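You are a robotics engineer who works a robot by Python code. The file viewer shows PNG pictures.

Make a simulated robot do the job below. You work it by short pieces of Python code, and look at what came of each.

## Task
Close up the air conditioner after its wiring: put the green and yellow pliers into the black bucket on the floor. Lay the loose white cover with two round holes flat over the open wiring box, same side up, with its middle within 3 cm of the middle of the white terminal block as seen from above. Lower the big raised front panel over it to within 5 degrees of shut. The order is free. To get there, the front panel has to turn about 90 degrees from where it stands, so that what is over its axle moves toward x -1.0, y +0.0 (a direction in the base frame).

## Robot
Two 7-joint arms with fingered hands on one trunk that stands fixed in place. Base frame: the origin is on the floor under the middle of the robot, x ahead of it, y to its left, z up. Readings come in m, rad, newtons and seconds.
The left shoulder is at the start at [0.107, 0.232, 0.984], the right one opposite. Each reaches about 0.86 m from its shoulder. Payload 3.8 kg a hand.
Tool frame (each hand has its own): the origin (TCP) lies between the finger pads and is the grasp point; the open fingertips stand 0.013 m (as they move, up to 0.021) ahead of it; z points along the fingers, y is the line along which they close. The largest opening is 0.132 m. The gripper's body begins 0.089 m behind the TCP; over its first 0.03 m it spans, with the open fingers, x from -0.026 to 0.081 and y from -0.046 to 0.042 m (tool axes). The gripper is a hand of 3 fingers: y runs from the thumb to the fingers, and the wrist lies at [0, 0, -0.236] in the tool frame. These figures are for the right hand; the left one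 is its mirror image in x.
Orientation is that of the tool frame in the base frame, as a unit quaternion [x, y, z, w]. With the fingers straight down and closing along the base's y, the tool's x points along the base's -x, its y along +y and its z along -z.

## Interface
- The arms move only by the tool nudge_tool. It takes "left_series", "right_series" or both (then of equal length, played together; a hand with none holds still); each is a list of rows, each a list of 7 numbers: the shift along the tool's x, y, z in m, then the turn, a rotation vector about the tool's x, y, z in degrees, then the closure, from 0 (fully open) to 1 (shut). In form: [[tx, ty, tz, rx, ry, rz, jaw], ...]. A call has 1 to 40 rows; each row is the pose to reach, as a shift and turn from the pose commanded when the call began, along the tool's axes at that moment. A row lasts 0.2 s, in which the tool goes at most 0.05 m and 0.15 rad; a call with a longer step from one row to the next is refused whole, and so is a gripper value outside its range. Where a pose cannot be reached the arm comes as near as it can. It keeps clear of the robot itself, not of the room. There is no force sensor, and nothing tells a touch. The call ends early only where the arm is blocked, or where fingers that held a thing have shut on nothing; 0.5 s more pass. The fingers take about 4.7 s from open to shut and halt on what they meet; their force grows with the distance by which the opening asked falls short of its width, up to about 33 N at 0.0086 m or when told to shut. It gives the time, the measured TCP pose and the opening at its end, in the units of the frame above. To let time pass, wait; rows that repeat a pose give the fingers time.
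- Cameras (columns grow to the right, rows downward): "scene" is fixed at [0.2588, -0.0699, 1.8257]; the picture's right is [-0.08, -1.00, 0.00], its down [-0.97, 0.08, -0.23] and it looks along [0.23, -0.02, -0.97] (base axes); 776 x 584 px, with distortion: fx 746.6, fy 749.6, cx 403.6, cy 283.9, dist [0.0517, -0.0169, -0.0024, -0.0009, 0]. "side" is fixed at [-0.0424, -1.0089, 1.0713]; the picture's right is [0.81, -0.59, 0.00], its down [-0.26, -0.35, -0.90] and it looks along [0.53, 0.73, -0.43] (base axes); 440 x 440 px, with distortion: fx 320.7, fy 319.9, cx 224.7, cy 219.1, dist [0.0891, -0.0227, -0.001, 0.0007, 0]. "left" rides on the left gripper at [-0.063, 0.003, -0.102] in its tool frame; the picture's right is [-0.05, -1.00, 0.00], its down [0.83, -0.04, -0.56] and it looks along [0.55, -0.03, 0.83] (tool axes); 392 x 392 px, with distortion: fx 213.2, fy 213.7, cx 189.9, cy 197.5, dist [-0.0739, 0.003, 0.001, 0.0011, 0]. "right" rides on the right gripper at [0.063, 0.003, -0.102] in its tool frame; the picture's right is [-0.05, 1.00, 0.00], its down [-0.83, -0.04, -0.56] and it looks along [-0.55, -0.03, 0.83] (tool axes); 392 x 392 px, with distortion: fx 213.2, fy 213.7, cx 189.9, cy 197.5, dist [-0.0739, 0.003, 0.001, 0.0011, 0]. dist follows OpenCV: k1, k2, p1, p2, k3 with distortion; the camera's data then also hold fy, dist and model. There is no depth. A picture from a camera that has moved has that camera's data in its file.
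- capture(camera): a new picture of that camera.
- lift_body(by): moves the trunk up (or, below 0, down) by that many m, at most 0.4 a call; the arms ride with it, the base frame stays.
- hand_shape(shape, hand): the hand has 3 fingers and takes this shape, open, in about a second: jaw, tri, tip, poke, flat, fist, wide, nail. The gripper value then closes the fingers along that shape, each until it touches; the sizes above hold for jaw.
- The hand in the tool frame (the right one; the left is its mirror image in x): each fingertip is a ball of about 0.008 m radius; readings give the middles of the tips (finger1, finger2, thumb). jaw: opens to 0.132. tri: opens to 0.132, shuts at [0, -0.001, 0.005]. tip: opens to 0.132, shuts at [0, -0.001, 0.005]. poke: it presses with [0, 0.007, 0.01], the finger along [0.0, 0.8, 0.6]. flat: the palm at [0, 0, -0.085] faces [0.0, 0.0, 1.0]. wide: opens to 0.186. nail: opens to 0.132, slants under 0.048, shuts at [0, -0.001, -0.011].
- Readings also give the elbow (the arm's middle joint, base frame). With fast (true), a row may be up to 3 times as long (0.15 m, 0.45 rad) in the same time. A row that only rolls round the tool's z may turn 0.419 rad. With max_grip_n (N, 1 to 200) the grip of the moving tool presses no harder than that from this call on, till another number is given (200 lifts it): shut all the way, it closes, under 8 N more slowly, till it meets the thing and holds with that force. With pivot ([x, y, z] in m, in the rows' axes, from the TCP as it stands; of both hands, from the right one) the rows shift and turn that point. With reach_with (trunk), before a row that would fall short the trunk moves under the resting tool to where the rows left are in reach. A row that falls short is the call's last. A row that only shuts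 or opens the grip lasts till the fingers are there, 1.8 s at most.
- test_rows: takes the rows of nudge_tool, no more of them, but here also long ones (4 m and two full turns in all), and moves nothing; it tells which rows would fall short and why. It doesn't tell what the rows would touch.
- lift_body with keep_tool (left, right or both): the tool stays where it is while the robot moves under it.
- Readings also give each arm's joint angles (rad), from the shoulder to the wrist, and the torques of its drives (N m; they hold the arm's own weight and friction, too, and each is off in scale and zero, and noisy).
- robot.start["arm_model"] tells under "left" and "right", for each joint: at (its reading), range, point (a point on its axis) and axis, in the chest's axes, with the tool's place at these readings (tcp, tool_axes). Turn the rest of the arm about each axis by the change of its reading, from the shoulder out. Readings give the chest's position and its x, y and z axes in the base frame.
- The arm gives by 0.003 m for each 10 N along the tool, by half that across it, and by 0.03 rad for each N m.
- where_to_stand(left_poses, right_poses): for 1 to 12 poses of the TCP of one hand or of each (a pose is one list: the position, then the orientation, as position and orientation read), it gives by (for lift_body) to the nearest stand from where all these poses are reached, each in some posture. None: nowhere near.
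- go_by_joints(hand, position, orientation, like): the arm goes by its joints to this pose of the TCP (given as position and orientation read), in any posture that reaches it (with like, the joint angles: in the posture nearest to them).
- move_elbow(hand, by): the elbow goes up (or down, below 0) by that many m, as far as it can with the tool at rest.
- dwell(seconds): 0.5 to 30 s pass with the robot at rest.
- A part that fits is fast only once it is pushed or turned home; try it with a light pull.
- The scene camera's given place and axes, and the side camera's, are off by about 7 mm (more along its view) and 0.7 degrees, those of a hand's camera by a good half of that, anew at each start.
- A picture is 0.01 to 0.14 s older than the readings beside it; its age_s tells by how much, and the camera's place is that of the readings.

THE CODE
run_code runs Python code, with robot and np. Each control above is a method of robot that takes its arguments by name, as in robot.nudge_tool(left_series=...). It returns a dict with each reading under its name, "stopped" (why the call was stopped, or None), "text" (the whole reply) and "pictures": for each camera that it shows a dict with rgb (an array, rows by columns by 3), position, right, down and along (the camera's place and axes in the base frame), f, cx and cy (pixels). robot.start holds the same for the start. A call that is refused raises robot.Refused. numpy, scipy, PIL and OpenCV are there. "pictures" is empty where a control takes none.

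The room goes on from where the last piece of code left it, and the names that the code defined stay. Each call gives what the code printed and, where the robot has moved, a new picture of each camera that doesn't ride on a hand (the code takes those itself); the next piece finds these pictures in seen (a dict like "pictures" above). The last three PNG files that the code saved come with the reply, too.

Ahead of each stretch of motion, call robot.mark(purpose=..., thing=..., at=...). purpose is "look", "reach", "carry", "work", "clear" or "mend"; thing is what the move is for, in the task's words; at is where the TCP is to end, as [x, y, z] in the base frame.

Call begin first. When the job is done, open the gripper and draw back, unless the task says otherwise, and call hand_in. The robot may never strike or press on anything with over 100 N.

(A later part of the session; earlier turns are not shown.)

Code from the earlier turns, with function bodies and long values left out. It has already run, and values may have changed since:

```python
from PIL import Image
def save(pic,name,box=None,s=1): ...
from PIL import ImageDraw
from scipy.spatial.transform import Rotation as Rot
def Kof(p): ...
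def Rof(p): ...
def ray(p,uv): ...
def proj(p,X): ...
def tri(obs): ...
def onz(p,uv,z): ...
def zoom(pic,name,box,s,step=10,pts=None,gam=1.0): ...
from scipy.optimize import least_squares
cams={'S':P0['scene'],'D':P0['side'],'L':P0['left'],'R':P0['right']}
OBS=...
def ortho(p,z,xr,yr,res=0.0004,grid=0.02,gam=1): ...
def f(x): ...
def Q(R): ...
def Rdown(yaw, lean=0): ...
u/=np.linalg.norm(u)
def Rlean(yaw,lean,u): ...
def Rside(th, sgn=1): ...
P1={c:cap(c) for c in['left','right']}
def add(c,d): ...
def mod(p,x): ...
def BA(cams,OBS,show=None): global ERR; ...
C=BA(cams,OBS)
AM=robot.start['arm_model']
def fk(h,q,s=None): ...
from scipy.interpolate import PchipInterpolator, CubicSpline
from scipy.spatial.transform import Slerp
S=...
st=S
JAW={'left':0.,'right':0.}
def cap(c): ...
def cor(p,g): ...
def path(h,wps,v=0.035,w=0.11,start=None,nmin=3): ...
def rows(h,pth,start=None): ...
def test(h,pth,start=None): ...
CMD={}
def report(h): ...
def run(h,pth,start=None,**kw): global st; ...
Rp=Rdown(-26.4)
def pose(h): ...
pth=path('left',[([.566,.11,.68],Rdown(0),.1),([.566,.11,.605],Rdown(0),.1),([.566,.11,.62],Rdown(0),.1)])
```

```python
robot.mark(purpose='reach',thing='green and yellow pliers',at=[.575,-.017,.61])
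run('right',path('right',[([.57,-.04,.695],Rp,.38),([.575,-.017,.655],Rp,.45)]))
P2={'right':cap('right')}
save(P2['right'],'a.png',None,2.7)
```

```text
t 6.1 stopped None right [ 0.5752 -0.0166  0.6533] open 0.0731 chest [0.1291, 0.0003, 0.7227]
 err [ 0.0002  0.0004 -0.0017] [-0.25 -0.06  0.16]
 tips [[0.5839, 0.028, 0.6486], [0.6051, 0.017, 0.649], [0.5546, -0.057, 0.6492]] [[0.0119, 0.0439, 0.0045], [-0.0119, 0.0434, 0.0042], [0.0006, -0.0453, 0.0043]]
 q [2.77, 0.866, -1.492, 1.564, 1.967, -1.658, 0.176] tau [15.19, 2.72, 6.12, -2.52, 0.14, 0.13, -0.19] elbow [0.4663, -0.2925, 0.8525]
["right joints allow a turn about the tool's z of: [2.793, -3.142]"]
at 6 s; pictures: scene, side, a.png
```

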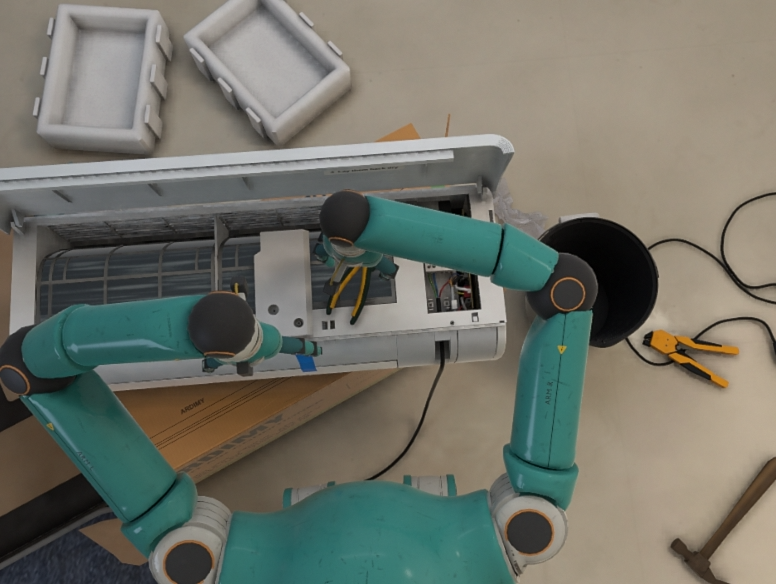

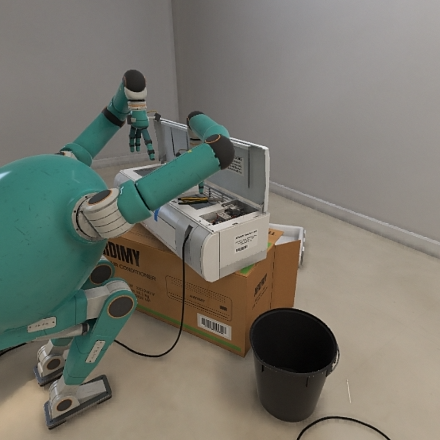

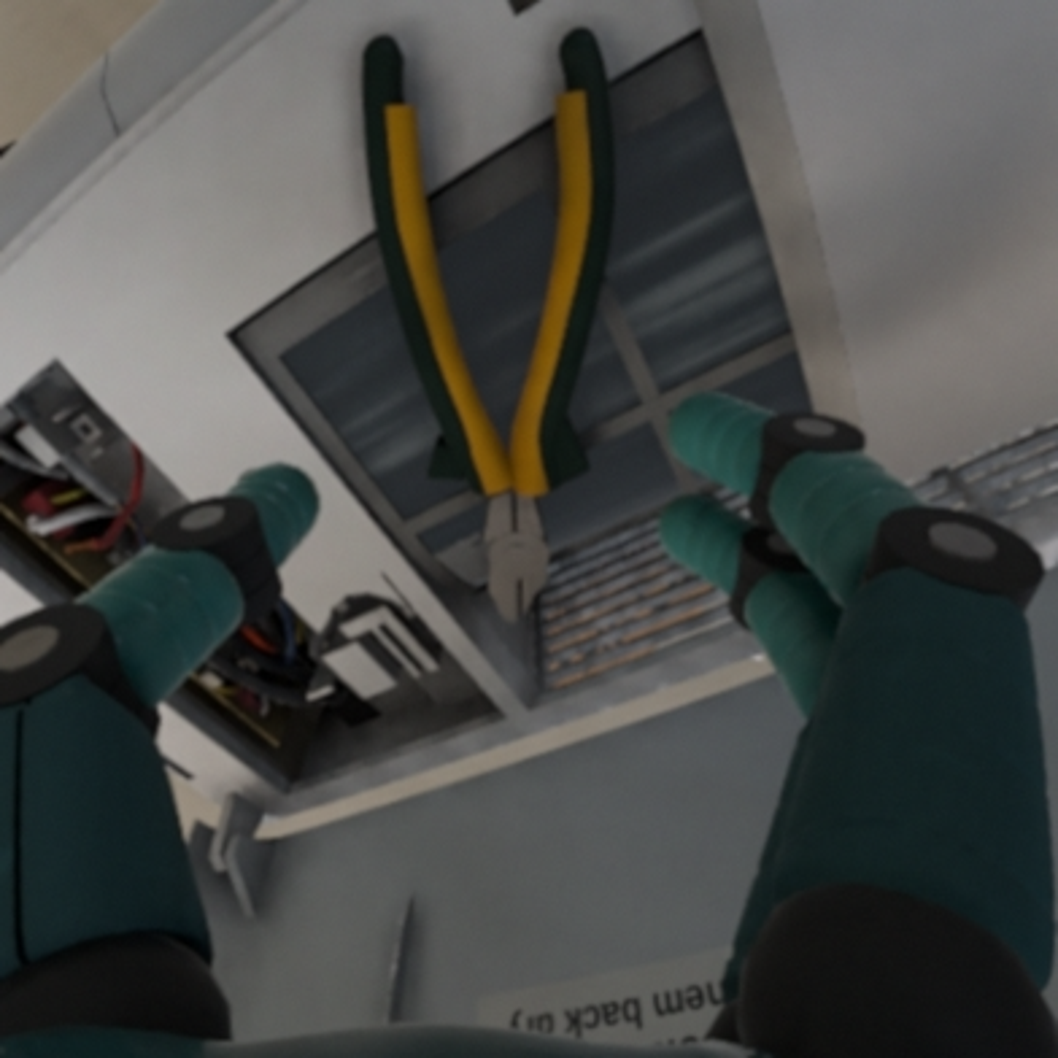

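```python
P2['scene']=seen['scene'];P2['side']=seen['side']
cams['R2']=P2['right']
k=lambda x,y:((x+.5)/2.7-.5,(y+.5)/2.7-.5)
add('R2',{'filt_nr':k(227,333),'box_nl':k(56,358),'pl_y2':k(400,104),'pl_y1':k(574,92),'pl_neck':k(514,490),'pl_tip':k(517,621),'ribx':k(657,408),'fr_in':k(280,355),'rib_e':k(404,527),'box_fl':k(503,715),'wb_fl':k(397,683),'wb_fr':k(365,699),'wb_nr':k(321,657),'wb_nl':k(354,641),'wtab':k(321,694)})
add('S',{'ribx':(335.3,260.7),'fr_in':(391,295.5),'rib_e':(388,256.4)})
add('L1',{'fr_in':(360.3,31)})
C=BA(cams,OBS,show=['R2'])
ortho(C['R2'],0.598,(0.47,0.67),(-0.1,0.1),res=0.0002,grid=0.01,gam=.7).save('a.png')
zoom(P2['scene'],'b.png',(440,120,540,230),9)
```

```text
S [-0.0056 -0.0006 -0.0002] [-0.33  0.14 -0.14]
D [0.001  0.0022 0.0009] [-0.09  0.3  -0.51]
L [ 0.0002 -0.0004  0.0019] [ 0.12 -0.22 -0.04]
R [0.0045 0.0008 0.0037] [-0.03  0.47 -0.22]
box_nl [ 0.4978 -0.1265  0.5878] [[0.1, -0.4], [0.4, -0.3], [0.2, 0.3], [-0.0, 0.1], [-0.3, 0.4], [0.2, 0.0]]
filt_nr [ 0.5201 -0.0757  0.5874] [[0.0, -0.3], [-0.2, 0.0], [-0.0, 0.0], [-0.4, -0.0], [-0.2, 0.5], [-0.3, 0.2], [0.1, 0.4]]
pl_y1 [0.5169 0.034  0.5965] [[-0.3, -0.1], [-0.1, 0.2], [0.1, 0.1], [-0.2, -0.4], [-1.0, -0.9]]
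pl_y2 [ 0.5003 -0.0011  0.5953] [[0.4, 0.3], [0.1, 0.2], [-0.4, -0.4], [0.3, 0.4], [-0.6, -0.2]]
pl_tip [ 0.6471 -0.0516  0.5968] [[-0.4, 0.6], [-0.1, 0.7], [-0.9, -0.5]]
pl_neck [ 0.6003 -0.0254  0.5984] [[0.2, -0.1], [-0.0, -0.4], [0.9, 0.7]]
box_fl [ 0.7016 -0.0859  0.5895] [[0.2, 0.3], [0.1, 0.0], [-0.1, 0.1], [-0.6, -0.5], [1.1, 1.2]]
wb_nl [ 0.6371 -0.1201  0.5838] [[-0.0, -0.2], [-0.1, 0.6], [-0.1, 0.3], [0.3, 0.4]]
wb_nr [ 0.6386 -0.1408  0.5807] [[0.1, -0.2], [0.5, 0.2], [0.3, 0.5], [-0.3, -0.5]]
wb_fl [ 0.6677 -0.1199  0.5831] [[-0.0, -0.5], [-0.1, -0.1], [-0.2, -0.3], [0.8, 1.1]]
wb_fr [ 0.669  -0.1401  0.5814] [[-0.3, -0.2], [0.3, -0.4], [0.3, -0.1], [-0.1, 0.1]]
wtab [ 0.6559 -0.1543  0.5826] [[-0.0, 0.1], [-0.1, -0.0], [-0.1, -0.1]]
ribx [0.5984 0.0229 0.5923] [[0.2, -0.0], [0.1, -0.0]]
fr_in [ 0.5322 -0.0674  0.5858] [[-0.5, -0.3], [0.0, -0.0], [-0.1, -0.4]]
rib_e [ 0.5993 -0.0675  0.5892] [[0.7, 0.6], [0.2, 0.4]]
at 6 s; pictures: a.png, b.png
```

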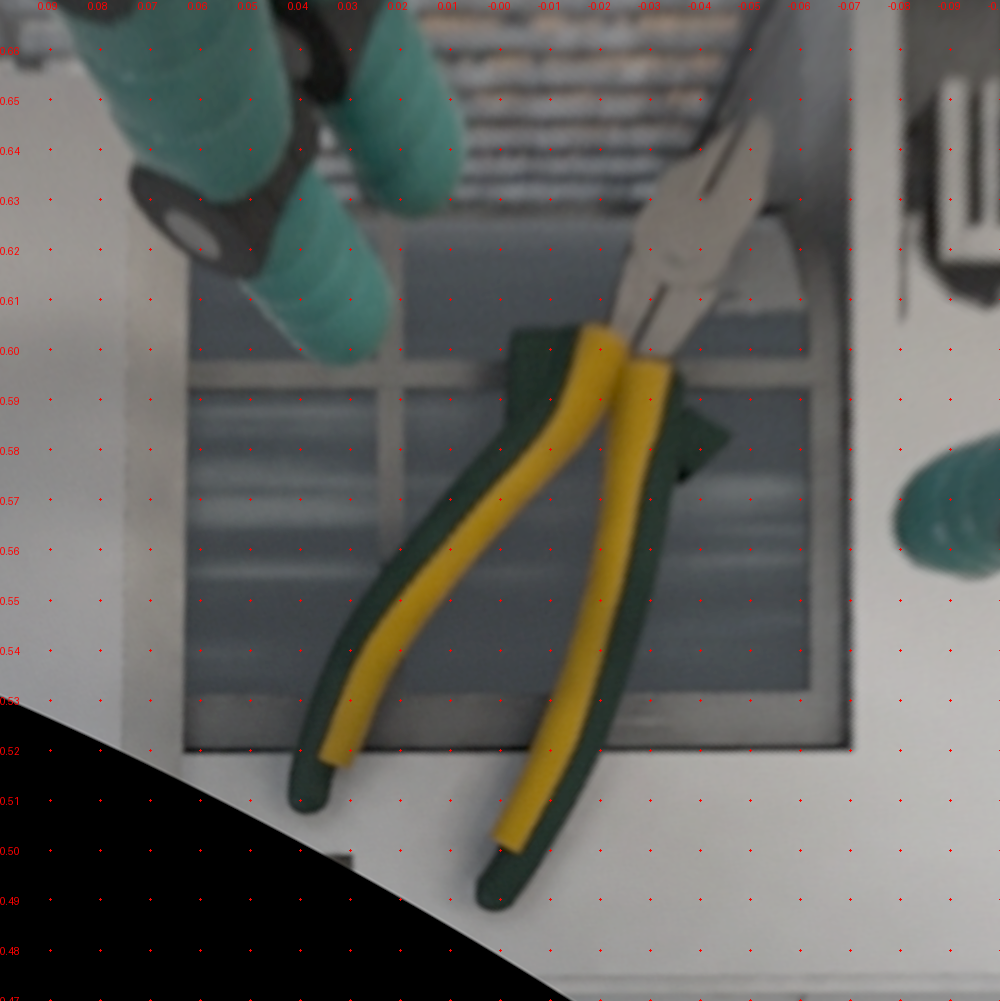

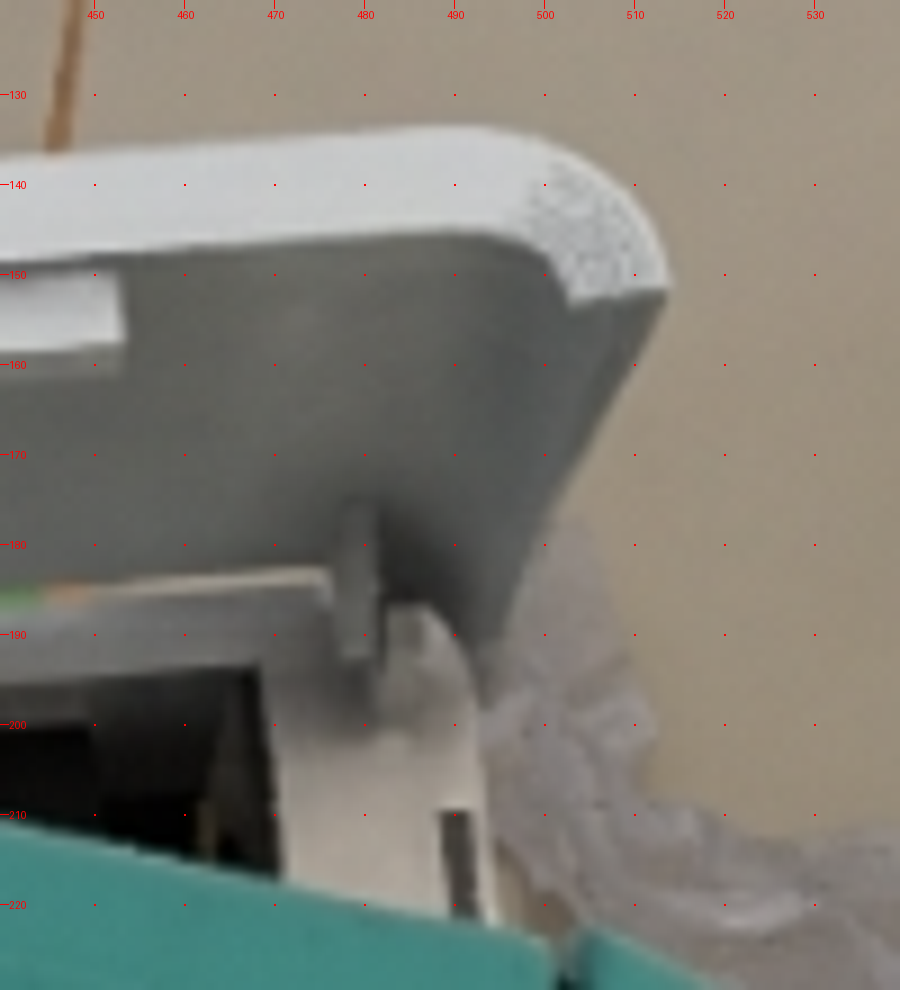

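```python
def balls(pic,cs,name,box,s,cols=('red','cyan')):
    im=Image.fromarray((255*(pic[0]['rgb']/255.)**.7).astype('u1')).crop(box); im=im.resize((int(im.width*s),int(im.height*s)),Image.BICUBIC);d=ImageDraw.Draw(im)
    for p,col in zip(pic,cols):
        for c in cs:
            v=c-p['position'];v/=np.linalg.norm(v);a=np.cross(v,[1,0,0.]);a/=np.linalg.norm(a);b=np.cross(v,a)
            for uv in proj(p,[c+.008*(a*np.cos(t)+b*np.sin(t)) for t in np.linspace(0,6.28,30)]):
                x=(uv[0]-box[0]+.5)*s;y=(uv[1]-box[1]+.5)*s;d.ellipse([x-1,y-1,x+1,y+1],fill=col)
    im.save(name)
p,R=pose('right')
balls([P2['right'],C['R2']],np.array([[.012,.0437,.0044],[-.012,.0437,.0044],[0,-.0453,.0043]])@R.T+p,'a.png',(70,130,300,230),6)
R1=Rot.from_quat(S['right_orientation']).as_matrix()
balls([P1['right'],C['R1']],np.array([[.012,.074,.005],[-.012,.074,.005],[0,-.075,.004]])@R1.T+S['right_position'],'b.png',(20,130,350,230),4.5)
R1=Rot.from_quat(S['left_orientation']).as_matrix()
balls([P1['left'],C['L1']],np.array([[.012,.074,.005],[-.012,.074,.005],[0,-.075,.004]])@R1.T+S['left_position'],'c.png',(20,130,350,230),4.5)
```

```text
at 6 s; pictures: a.png, b.png, c.png
```

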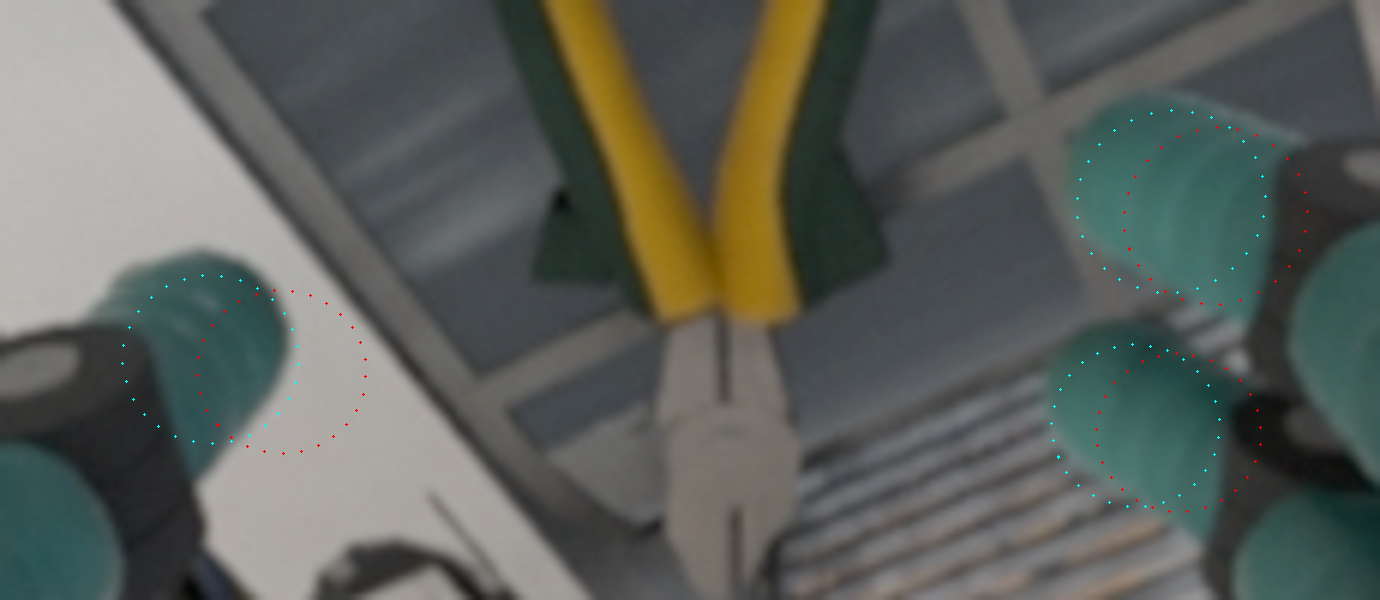

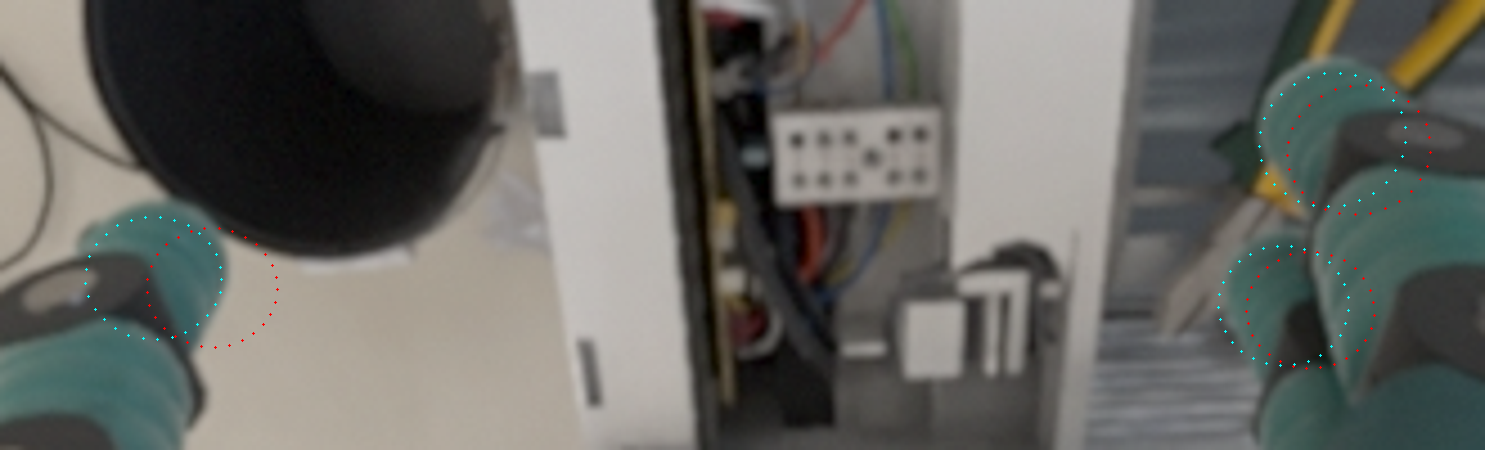

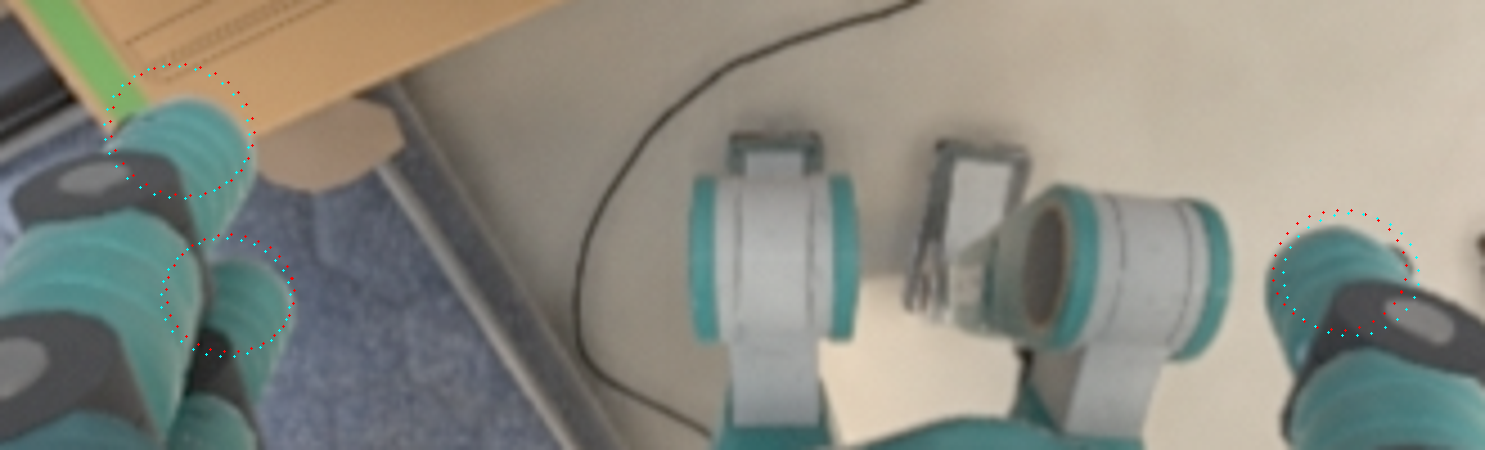

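```python
FIX={}
T0=np.array([[.012,.074,.005],[-.012,.074,.005],[0,-.075,.004]])
X=np.array([[.012,.0437,.0044],[-.012,.0437,.0044],[0,-.0453,.0043]])@R.T+p
FIX['R2']=(X,proj(C['R2'],X)+[[-1.7,-2.8],[-1,-3.6],[-1.5,-3.5]])
X=T0@Rot.from_quat(S['right_orientation']).as_matrix().T+S['right_position']
FIX['R1']=(X,proj(C['R1'],X)+[[-.4,-2.9],[0,-2.9],[.9,-3.1]])
X=T0@Rot.from_quat(S['left_orientation']).as_matrix().T+S['left_position']
FIX['L1']=(X,proj(C['L1'],X)+[[.7,5.8],[.9,7],[-3.3,3.1]])
def BA(cams,OBS,show=None):
    global ERR,PT
    gs='SDLR';ks=list(cams);ns=[n for n in OBS if len(OBS[n])>1];hk=[k for k in ks if k[0] in 'LR'];m=24+6*len(hk)
    X0=np.array([tri([(cams[c],uv) for c,uv in OBS[n].items()])[0] for n in ns])
    def mk(x): return {k:mod(cams[k],x[6*gs.index(k[0]):6*gs.index(k[0])+6]+(x[24+6*hk.index(k):30+6*hk.index(k)] if k in hk else 0)) for k in ks}
    def f(x):
        cs=mk(x);X=x[m:].reshape(-1,3);r=list((x[24:m].reshape(-1,6)/[.0004,.0004,.0004,.001,.001,.001]).ravel())
        for i,k in enumerate(gs):
            s=1 if k in'SD' else .55
            r+=list(x[6*i:6*i+3]/(np.array([.005,.005,.007])*s))+list(x[6*i+3:6*i+6]/(0.008*s))
        for k in ks:
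            idx=[j for j,n in enumerate(ns) if k in OBS[n]]
            if idx: r+=list(((proj(cs[k],X[idx])-np.array([OBS[ns[j]][k] for j in idx]))/(0.4 if len(k)==1 or k[1]=='1' else .7)).ravel())
            if k in FIX: r+=list(((proj(cs[k],FIX[k][0])-FIX[k][1])/1.2).ravel())
        return np.array(r)
    s=least_squares(f,np.r_[np.zeros(m),X0.ravel()],loss='soft_l1',f_scale=2,x_scale='jac')
    cs=mk(s.x);ERR={k:s.x[6*i:6*i+6] for i,k in enumerate(gs)};PT=dict(zip(ns,s.x[m:].reshape(-1,3)))
    for k in gs: print(k,ERR[k][:3].round(4),np.degrees(ERR[k][3:]).round(2))
    for n in ns:
        if show is None or any(c in OBS[n] for c in show): print(n,PT[n].round(4),max(np.abs(proj(cs[c],PT[n])[0]-uv).max() for c,uv in OBS[n].items()).round(1))
    return cs
C=BA(cams,OBS)
ortho(C['R2'],0.597,(0.47,0.67),(-0.1,0.1),res=0.0002,grid=0.01,gam=.7).save('a.png')
```

```text
S [-0.0078 -0.0018  0.0008] [-0.29  0.25  0.02]
D [-0.0005  0.0023  0.0026] [-0.01  0.45 -0.5 ]
L [ 0.0007 -0.0032 -0.0002] [-0.02 -0.28  0.15]
R [0.0054 0.0026 0.0038] [-0.05  0.28 -0.12]
screw [ 0.4796 -0.1658  0.5896] 0.2
box_nl [ 0.4992 -0.1267  0.5893] 0.5
box_nr [ 0.4998 -0.2168  0.5893] 0.4
filt_nr [ 0.5217 -0.0761  0.5887] 0.5
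clipL [0.4924 0.0481 0.5889] 0.3
clipR [0.4925 0.035  0.5887] 0.5
tb_screw [ 0.5899 -0.1515  0.5764] 0.4
hole1 [0.4981 0.0897 0.5994] 0.3
hole2 [0.5236 0.1305 0.5986] 0.3
tapeL [0.4657 0.1064 0.5777] 0.5
tapeR [0.4659 0.073  0.5786] 0.3
pl_h1 [0.5115 0.0399 0.5945] 0.4
pl_h2 [0.4912 0.0018 0.5942] 0.2
pl_y1 [0.5191 0.0335 0.5981] 1.1
pl_y2 [ 0.5025 -0.0011  0.5967] 0.6
pl_tip [ 0.6499 -0.0525  0.5973] 0.9
pl_neck [ 0.602 -0.026  0.599] 0.6
latchR [ 0.5636 -0.252   0.5905] 0.6
cov_nl [0.4779 0.1597 0.5977] 0.4
cov_fr_top [0.6573 0.0742 0.6085] 0.2
cov_fr_bot [0.6582 0.065  0.5913] 0.4
cov_notch [0.6185 0.1592 0.6017] 0.3
cov_notch2 [0.6284 0.1493 0.5949] 0.5
box_fl [ 0.7033 -0.0866  0.5906] 1.1
box_fr [ 0.7009 -0.2157  0.5913] 1.2
rib_r [ 0.6815 -0.1718  0.8197] 0.4
pan_tr [ 0.6756 -0.2573  0.829 ] 0.5
corner_nr [ 0.4755 -0.2492  0.5886] 0.3
clip3 [0.4918 0.2973 0.5897] 0.6
wb_nl [ 0.6389 -0.1209  0.5847] 0.5
wb_nr [ 0.6403 -0.1414  0.5818] 0.5
wb_fl [ 0.6693 -0.1208  0.5842] 1.0
wb_fr [ 0.6702 -0.1406  0.5829] 0.5
wc_nl [ 0.6299 -0.0989  0.5834] 0.2
wtab [ 0.6573 -0.1551  0.5838] 0.3
cable_top [ 0.6166 -0.1044  0.5887] 0.2
tb1 [ 0.583  -0.1757  0.5756] 0.0
tb2 [ 0.5829 -0.1358  0.5762] 0.1
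wconn [ 0.5139 -0.1737  0.5735] 0.2
cov_nr_top [0.4777 0.0756 0.5989] 0.5
ribx [0.6007 0.0224 0.5927] 0.0
fr_in [ 0.5339 -0.0678  0.5869] 0.5
rib_e [ 0.601  -0.0681  0.5902] 0.6
at 6 s; pictures: a.png
```

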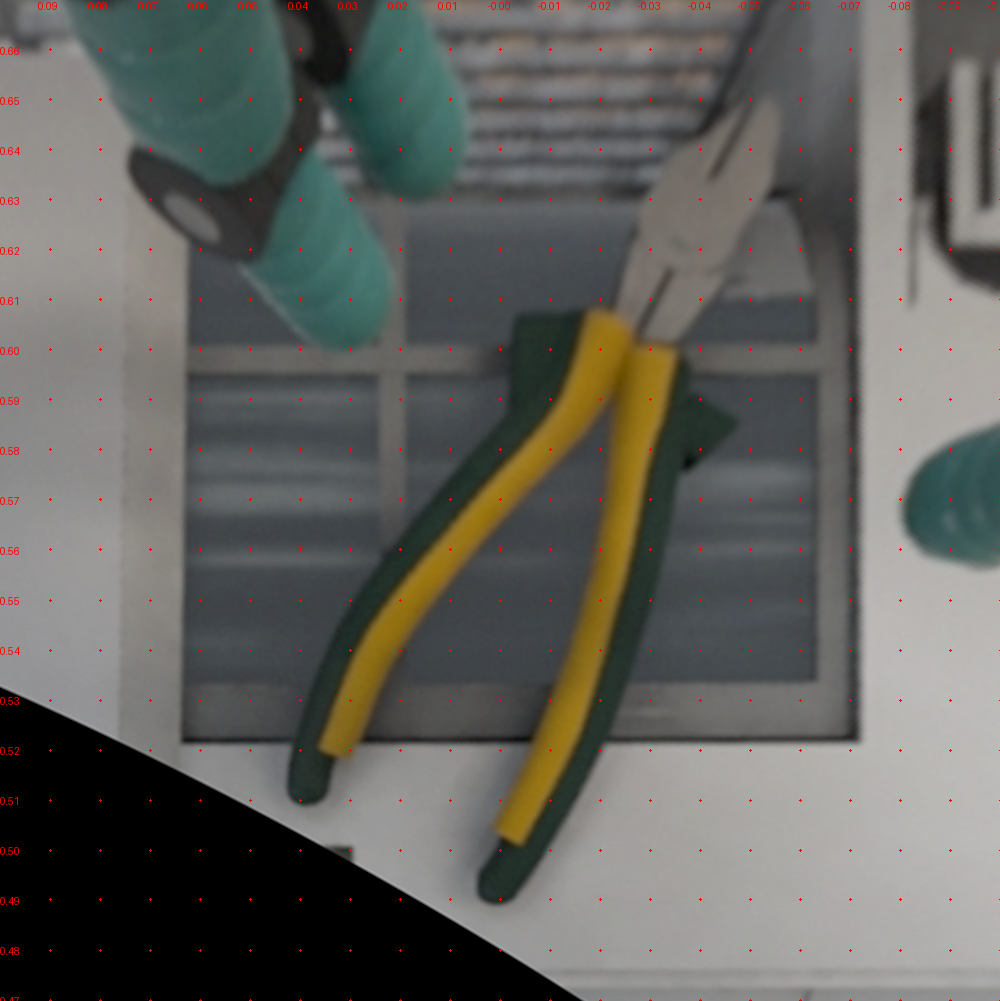

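```python
robot.mark(purpose='reach',thing='green and yellow pliers',at=[.577,-.0152,.6025])
run('right',path('right',[([.577,-.0152,.6025],Rp,.55)],v=.016))
P3={'right':cap('right')}
save(P3['right'],'a.png',None,2.7)
```

```text
t 7.6 stopped None right [ 0.5762 -0.0158  0.6028] open 0.0594 chest [0.1291, 0.0003, 0.7227]
 err [-0.0008 -0.0006  0.0003] [ 0.14  0.09 -0.2 ]
 tips [[0.5827, 0.0229, 0.5984], [0.6037, 0.0126, 0.5982], [0.5586, -0.0505, 0.5994]] [[0.0115, 0.0375, 0.0045], [-0.0119, 0.0377, 0.0046], [0.0002, -0.0389, 0.0033]]
 q [2.683, 0.871, -1.508, 1.63, 1.895, -1.576, 0.215] tau [16.2, 2.21, 5.91, -2.66, 0.21, 0.03, -0.2] elbow [0.4737, -0.2969, 0.8282]
["right joints allow a turn about the tool's z of: [2.793, -3.142]"]
at 8 s; pictures: scene, side, a.png
```

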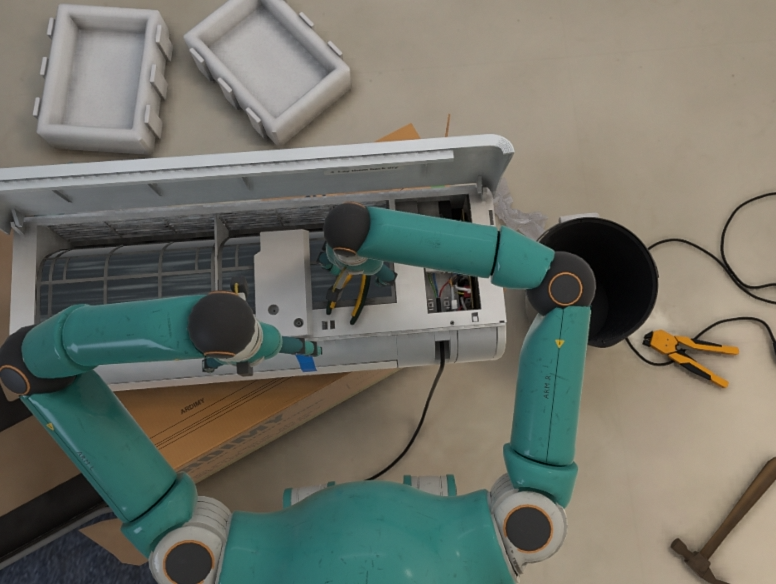

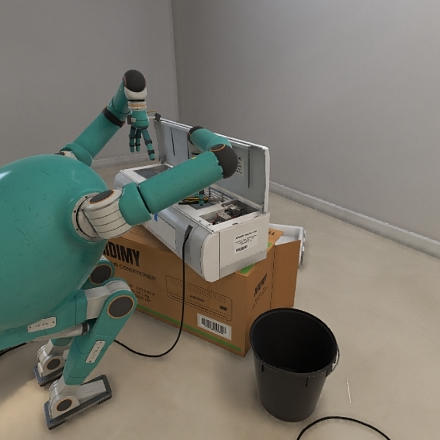

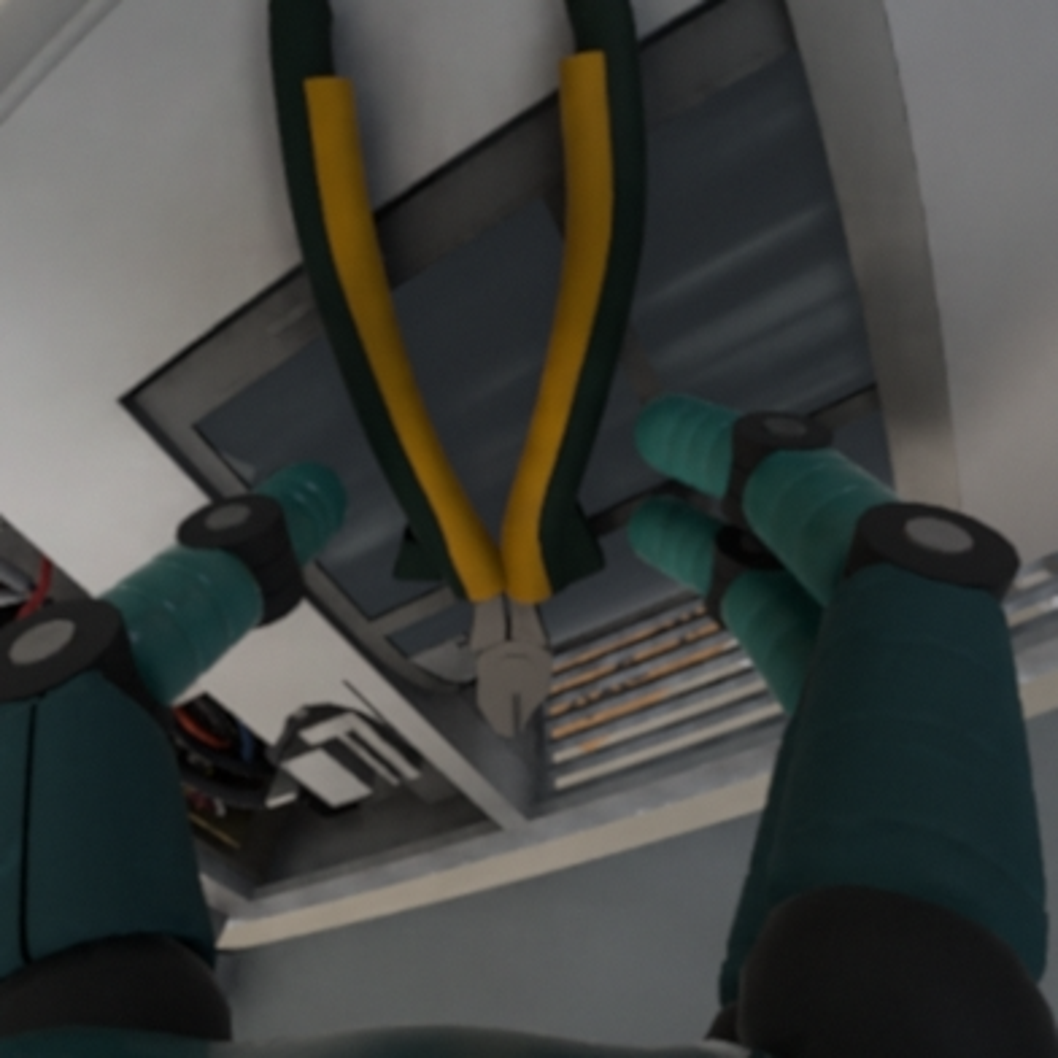

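```python
g=np.array([.577,-.0152,.601])
run('right',[(g,Rp,.62),(g,Rp,1.)],start=CMD['right'],max_grip_n=20)
P4={'right':cap('right')}
save(P4['right'],'a.png',None,2.7)
```

```text
t 9.9 stopped None right [ 0.5762 -0.0161  0.6023] open 0.0357 chest [0.1291, 0.0003, 0.7227]
 err [-0.0008 -0.0009  0.0013] [ 0.14  0.09 -0.2 ]
 tips [[0.5776, 0.0144, 0.5979], [0.5968, -0.0018, 0.5982], [0.5646, -0.0394, 0.5979]] [[0.0124, 0.0279, 0.0045], [-0.012, 0.022, 0.0041], [-0.0001, -0.026, 0.0044]]
 q [2.681, 0.869, -1.508, 1.628, 1.894, -1.576, 0.213] tau [15.42, 2.39, 6.03, -2.4, 0.32, 0.12, -0.17] elbow [0.4751, -0.2967, 0.8255]
["right joints allow a turn about the tool's z of: [2.793, -3.142]"]
at 10 s; pictures: scene, side, a.png
```

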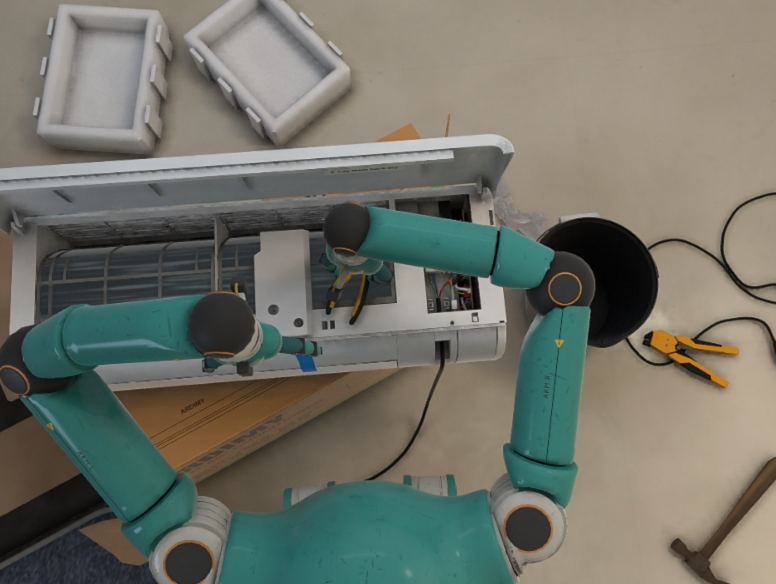

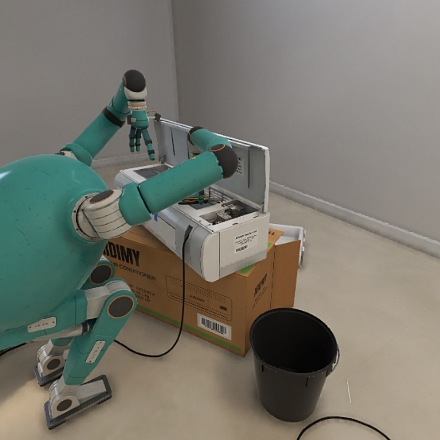

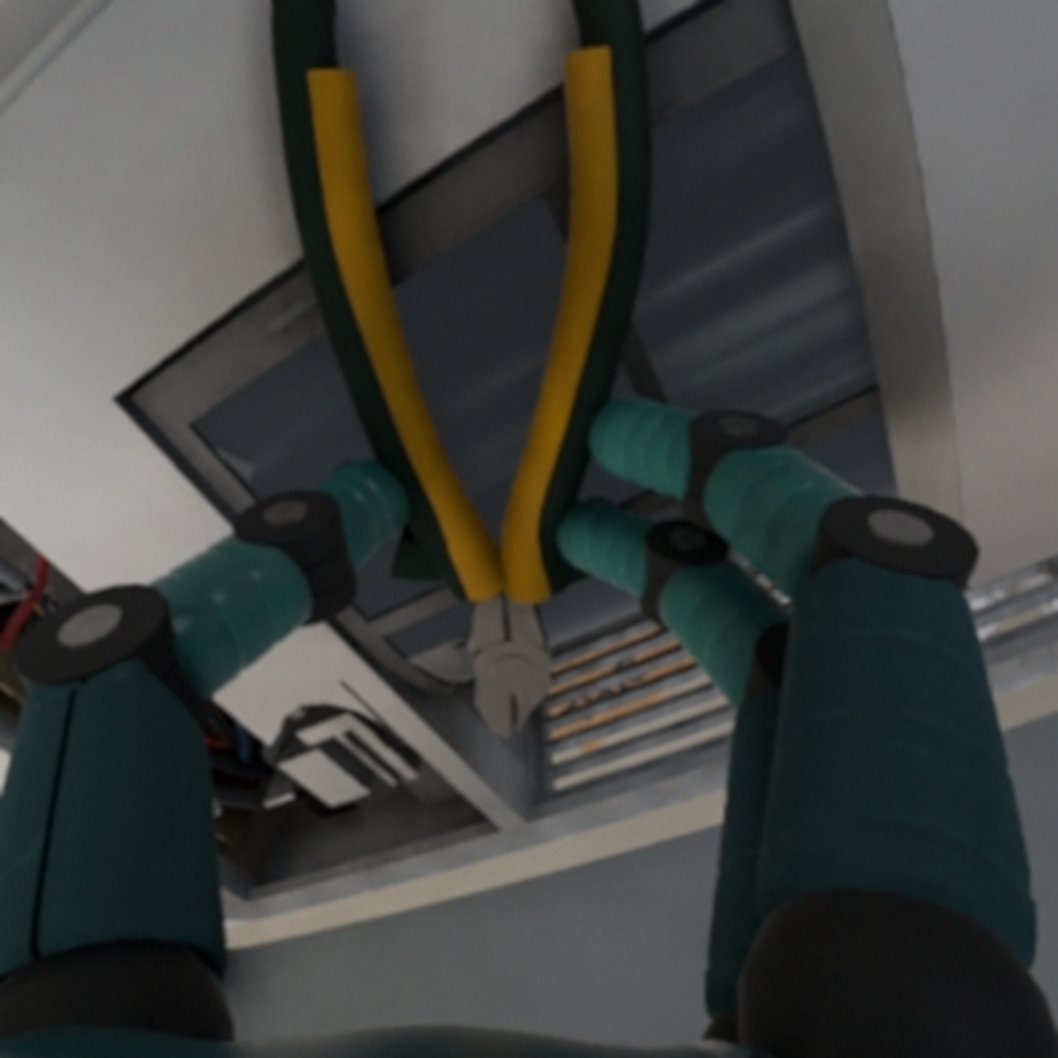

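```python
robot.mark(purpose='carry',thing='green and yellow pliers',at=[.607,-.505,.05])
run('right',path('right',[([.575,-.018,.65],Rp,1.)],v=.014,start=CMD['right']),start=CMD['right'])
P5={'right':cap('right')}
save(P5['right'],'a.png',None,2.7)
s=least_squares(f,[.6,-.5,.25,.13]);print(s.x)
print([onz(C['S'],uv,.008).round(3) for uv in [(566,264),(608,304),(597,331),(590,271),(545,270)]])
```

```text
t 11.0 stopped stopped in row 4 (right hand): the held thing left the tool; the commanded pose is now the measured one right [ 0.575  -0.0155  0.6321] open 0.0115 chest [0.1291, 0.0003, 0.7227]
 err [ 0.      0.0025 -0.0179] [ 0.14  0.09 -0.2 ]
 tips [[0.5722, 0.0051, 0.6271], [0.5904, -0.011, 0.6272], [0.5697, -0.0281, 0.6288]] [[0.0117, 0.0172, 0.0051], [-0.0118, 0.0109, 0.0049], [-0.0009, -0.0137, 0.0033]]
 q [2.717, 0.871, -1.477, 1.599, 1.927, -1.632, 0.201] tau [15.78, 2.11, 6.12, -2.29, 0.18, -0.02, -0.13] elbow [0.471, -0.2964, 0.8404]
["right joints allow a turn about the tool's z of: [2.793, -3.142]", 'stopped in row 4 (right hand): the held thing left the tool; the commanded pose is now the measured one']
[ 0.60991089 -0.50479367  0.26642324  0.13971496]
[array([ 0.707, -0.515,  0.008]), array([ 0.598, -0.606,  0.008]), array([ 0.533, -0.569,  0.008]), array([ 0.685, -0.573,  0.008]), array([ 0.696, -0.461,  0.008])]
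at 11 s; pictures: scene, side, a.png
```

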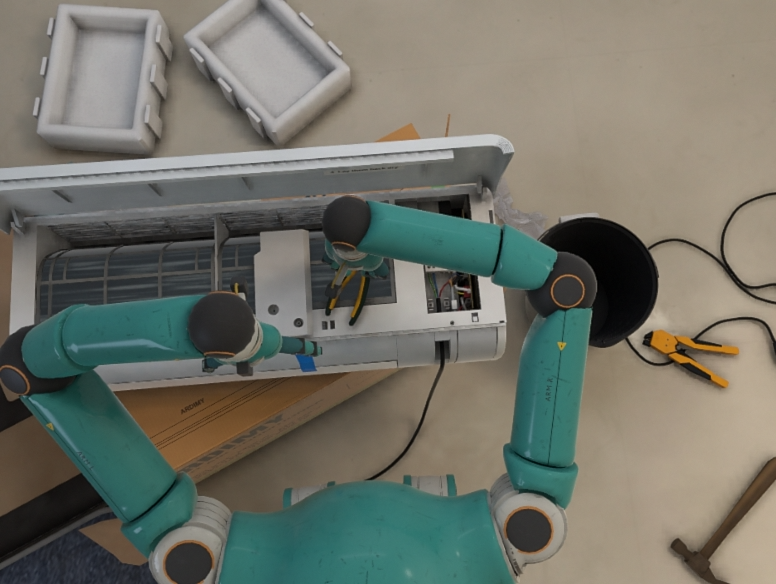

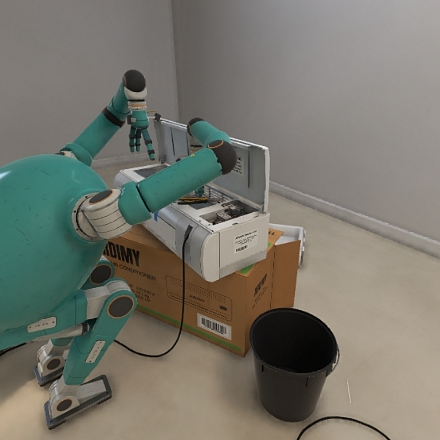

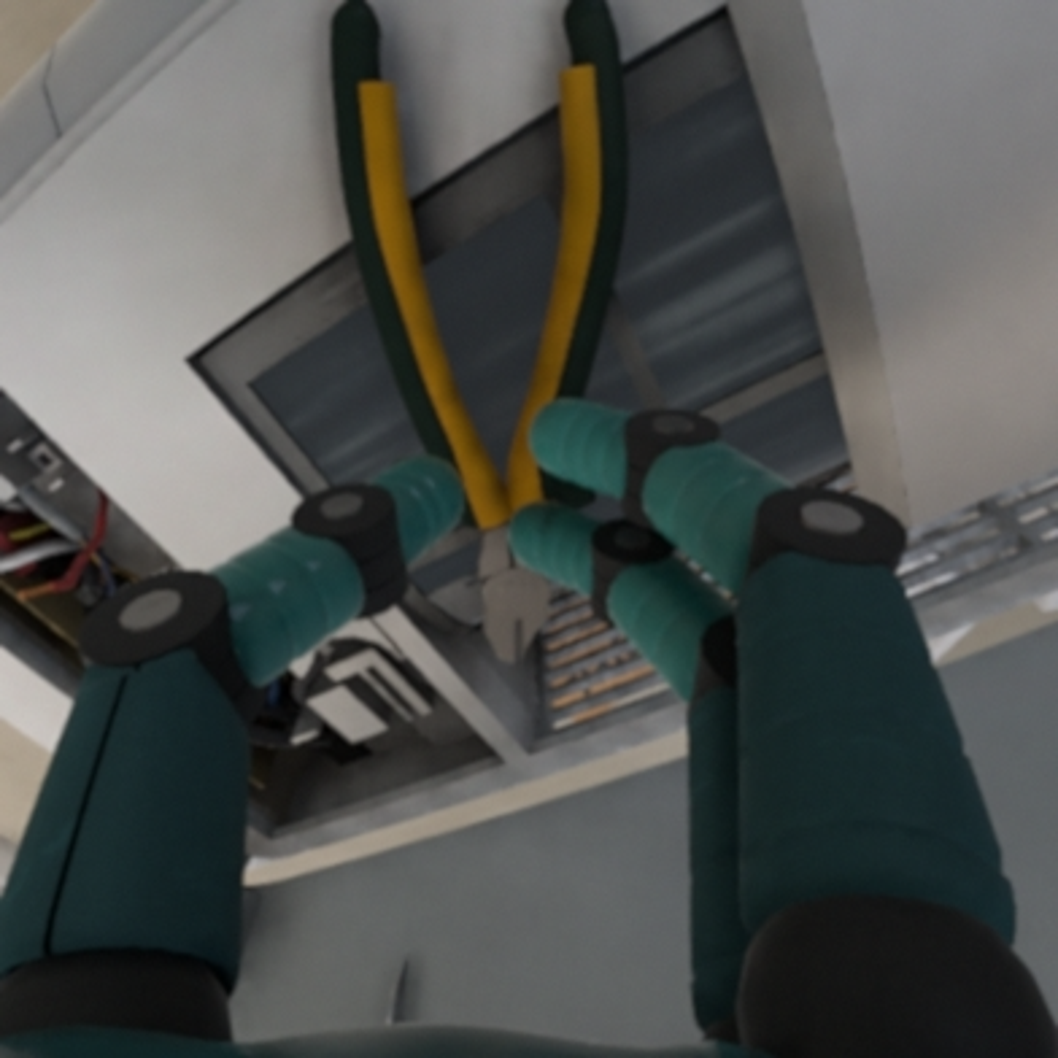

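```python
zoom(P3['right'],'a.png',(30,10,250,230),5,gam=.6)
zoom(P2['right'],'b.png',(70,0,290,220),5,gam=.6)
zoom(P5['right'],'c.png',(60,0,280,220),5,gam=.6)
```

```text
at 11 s; pictures: a.png, b.png, c.png
```

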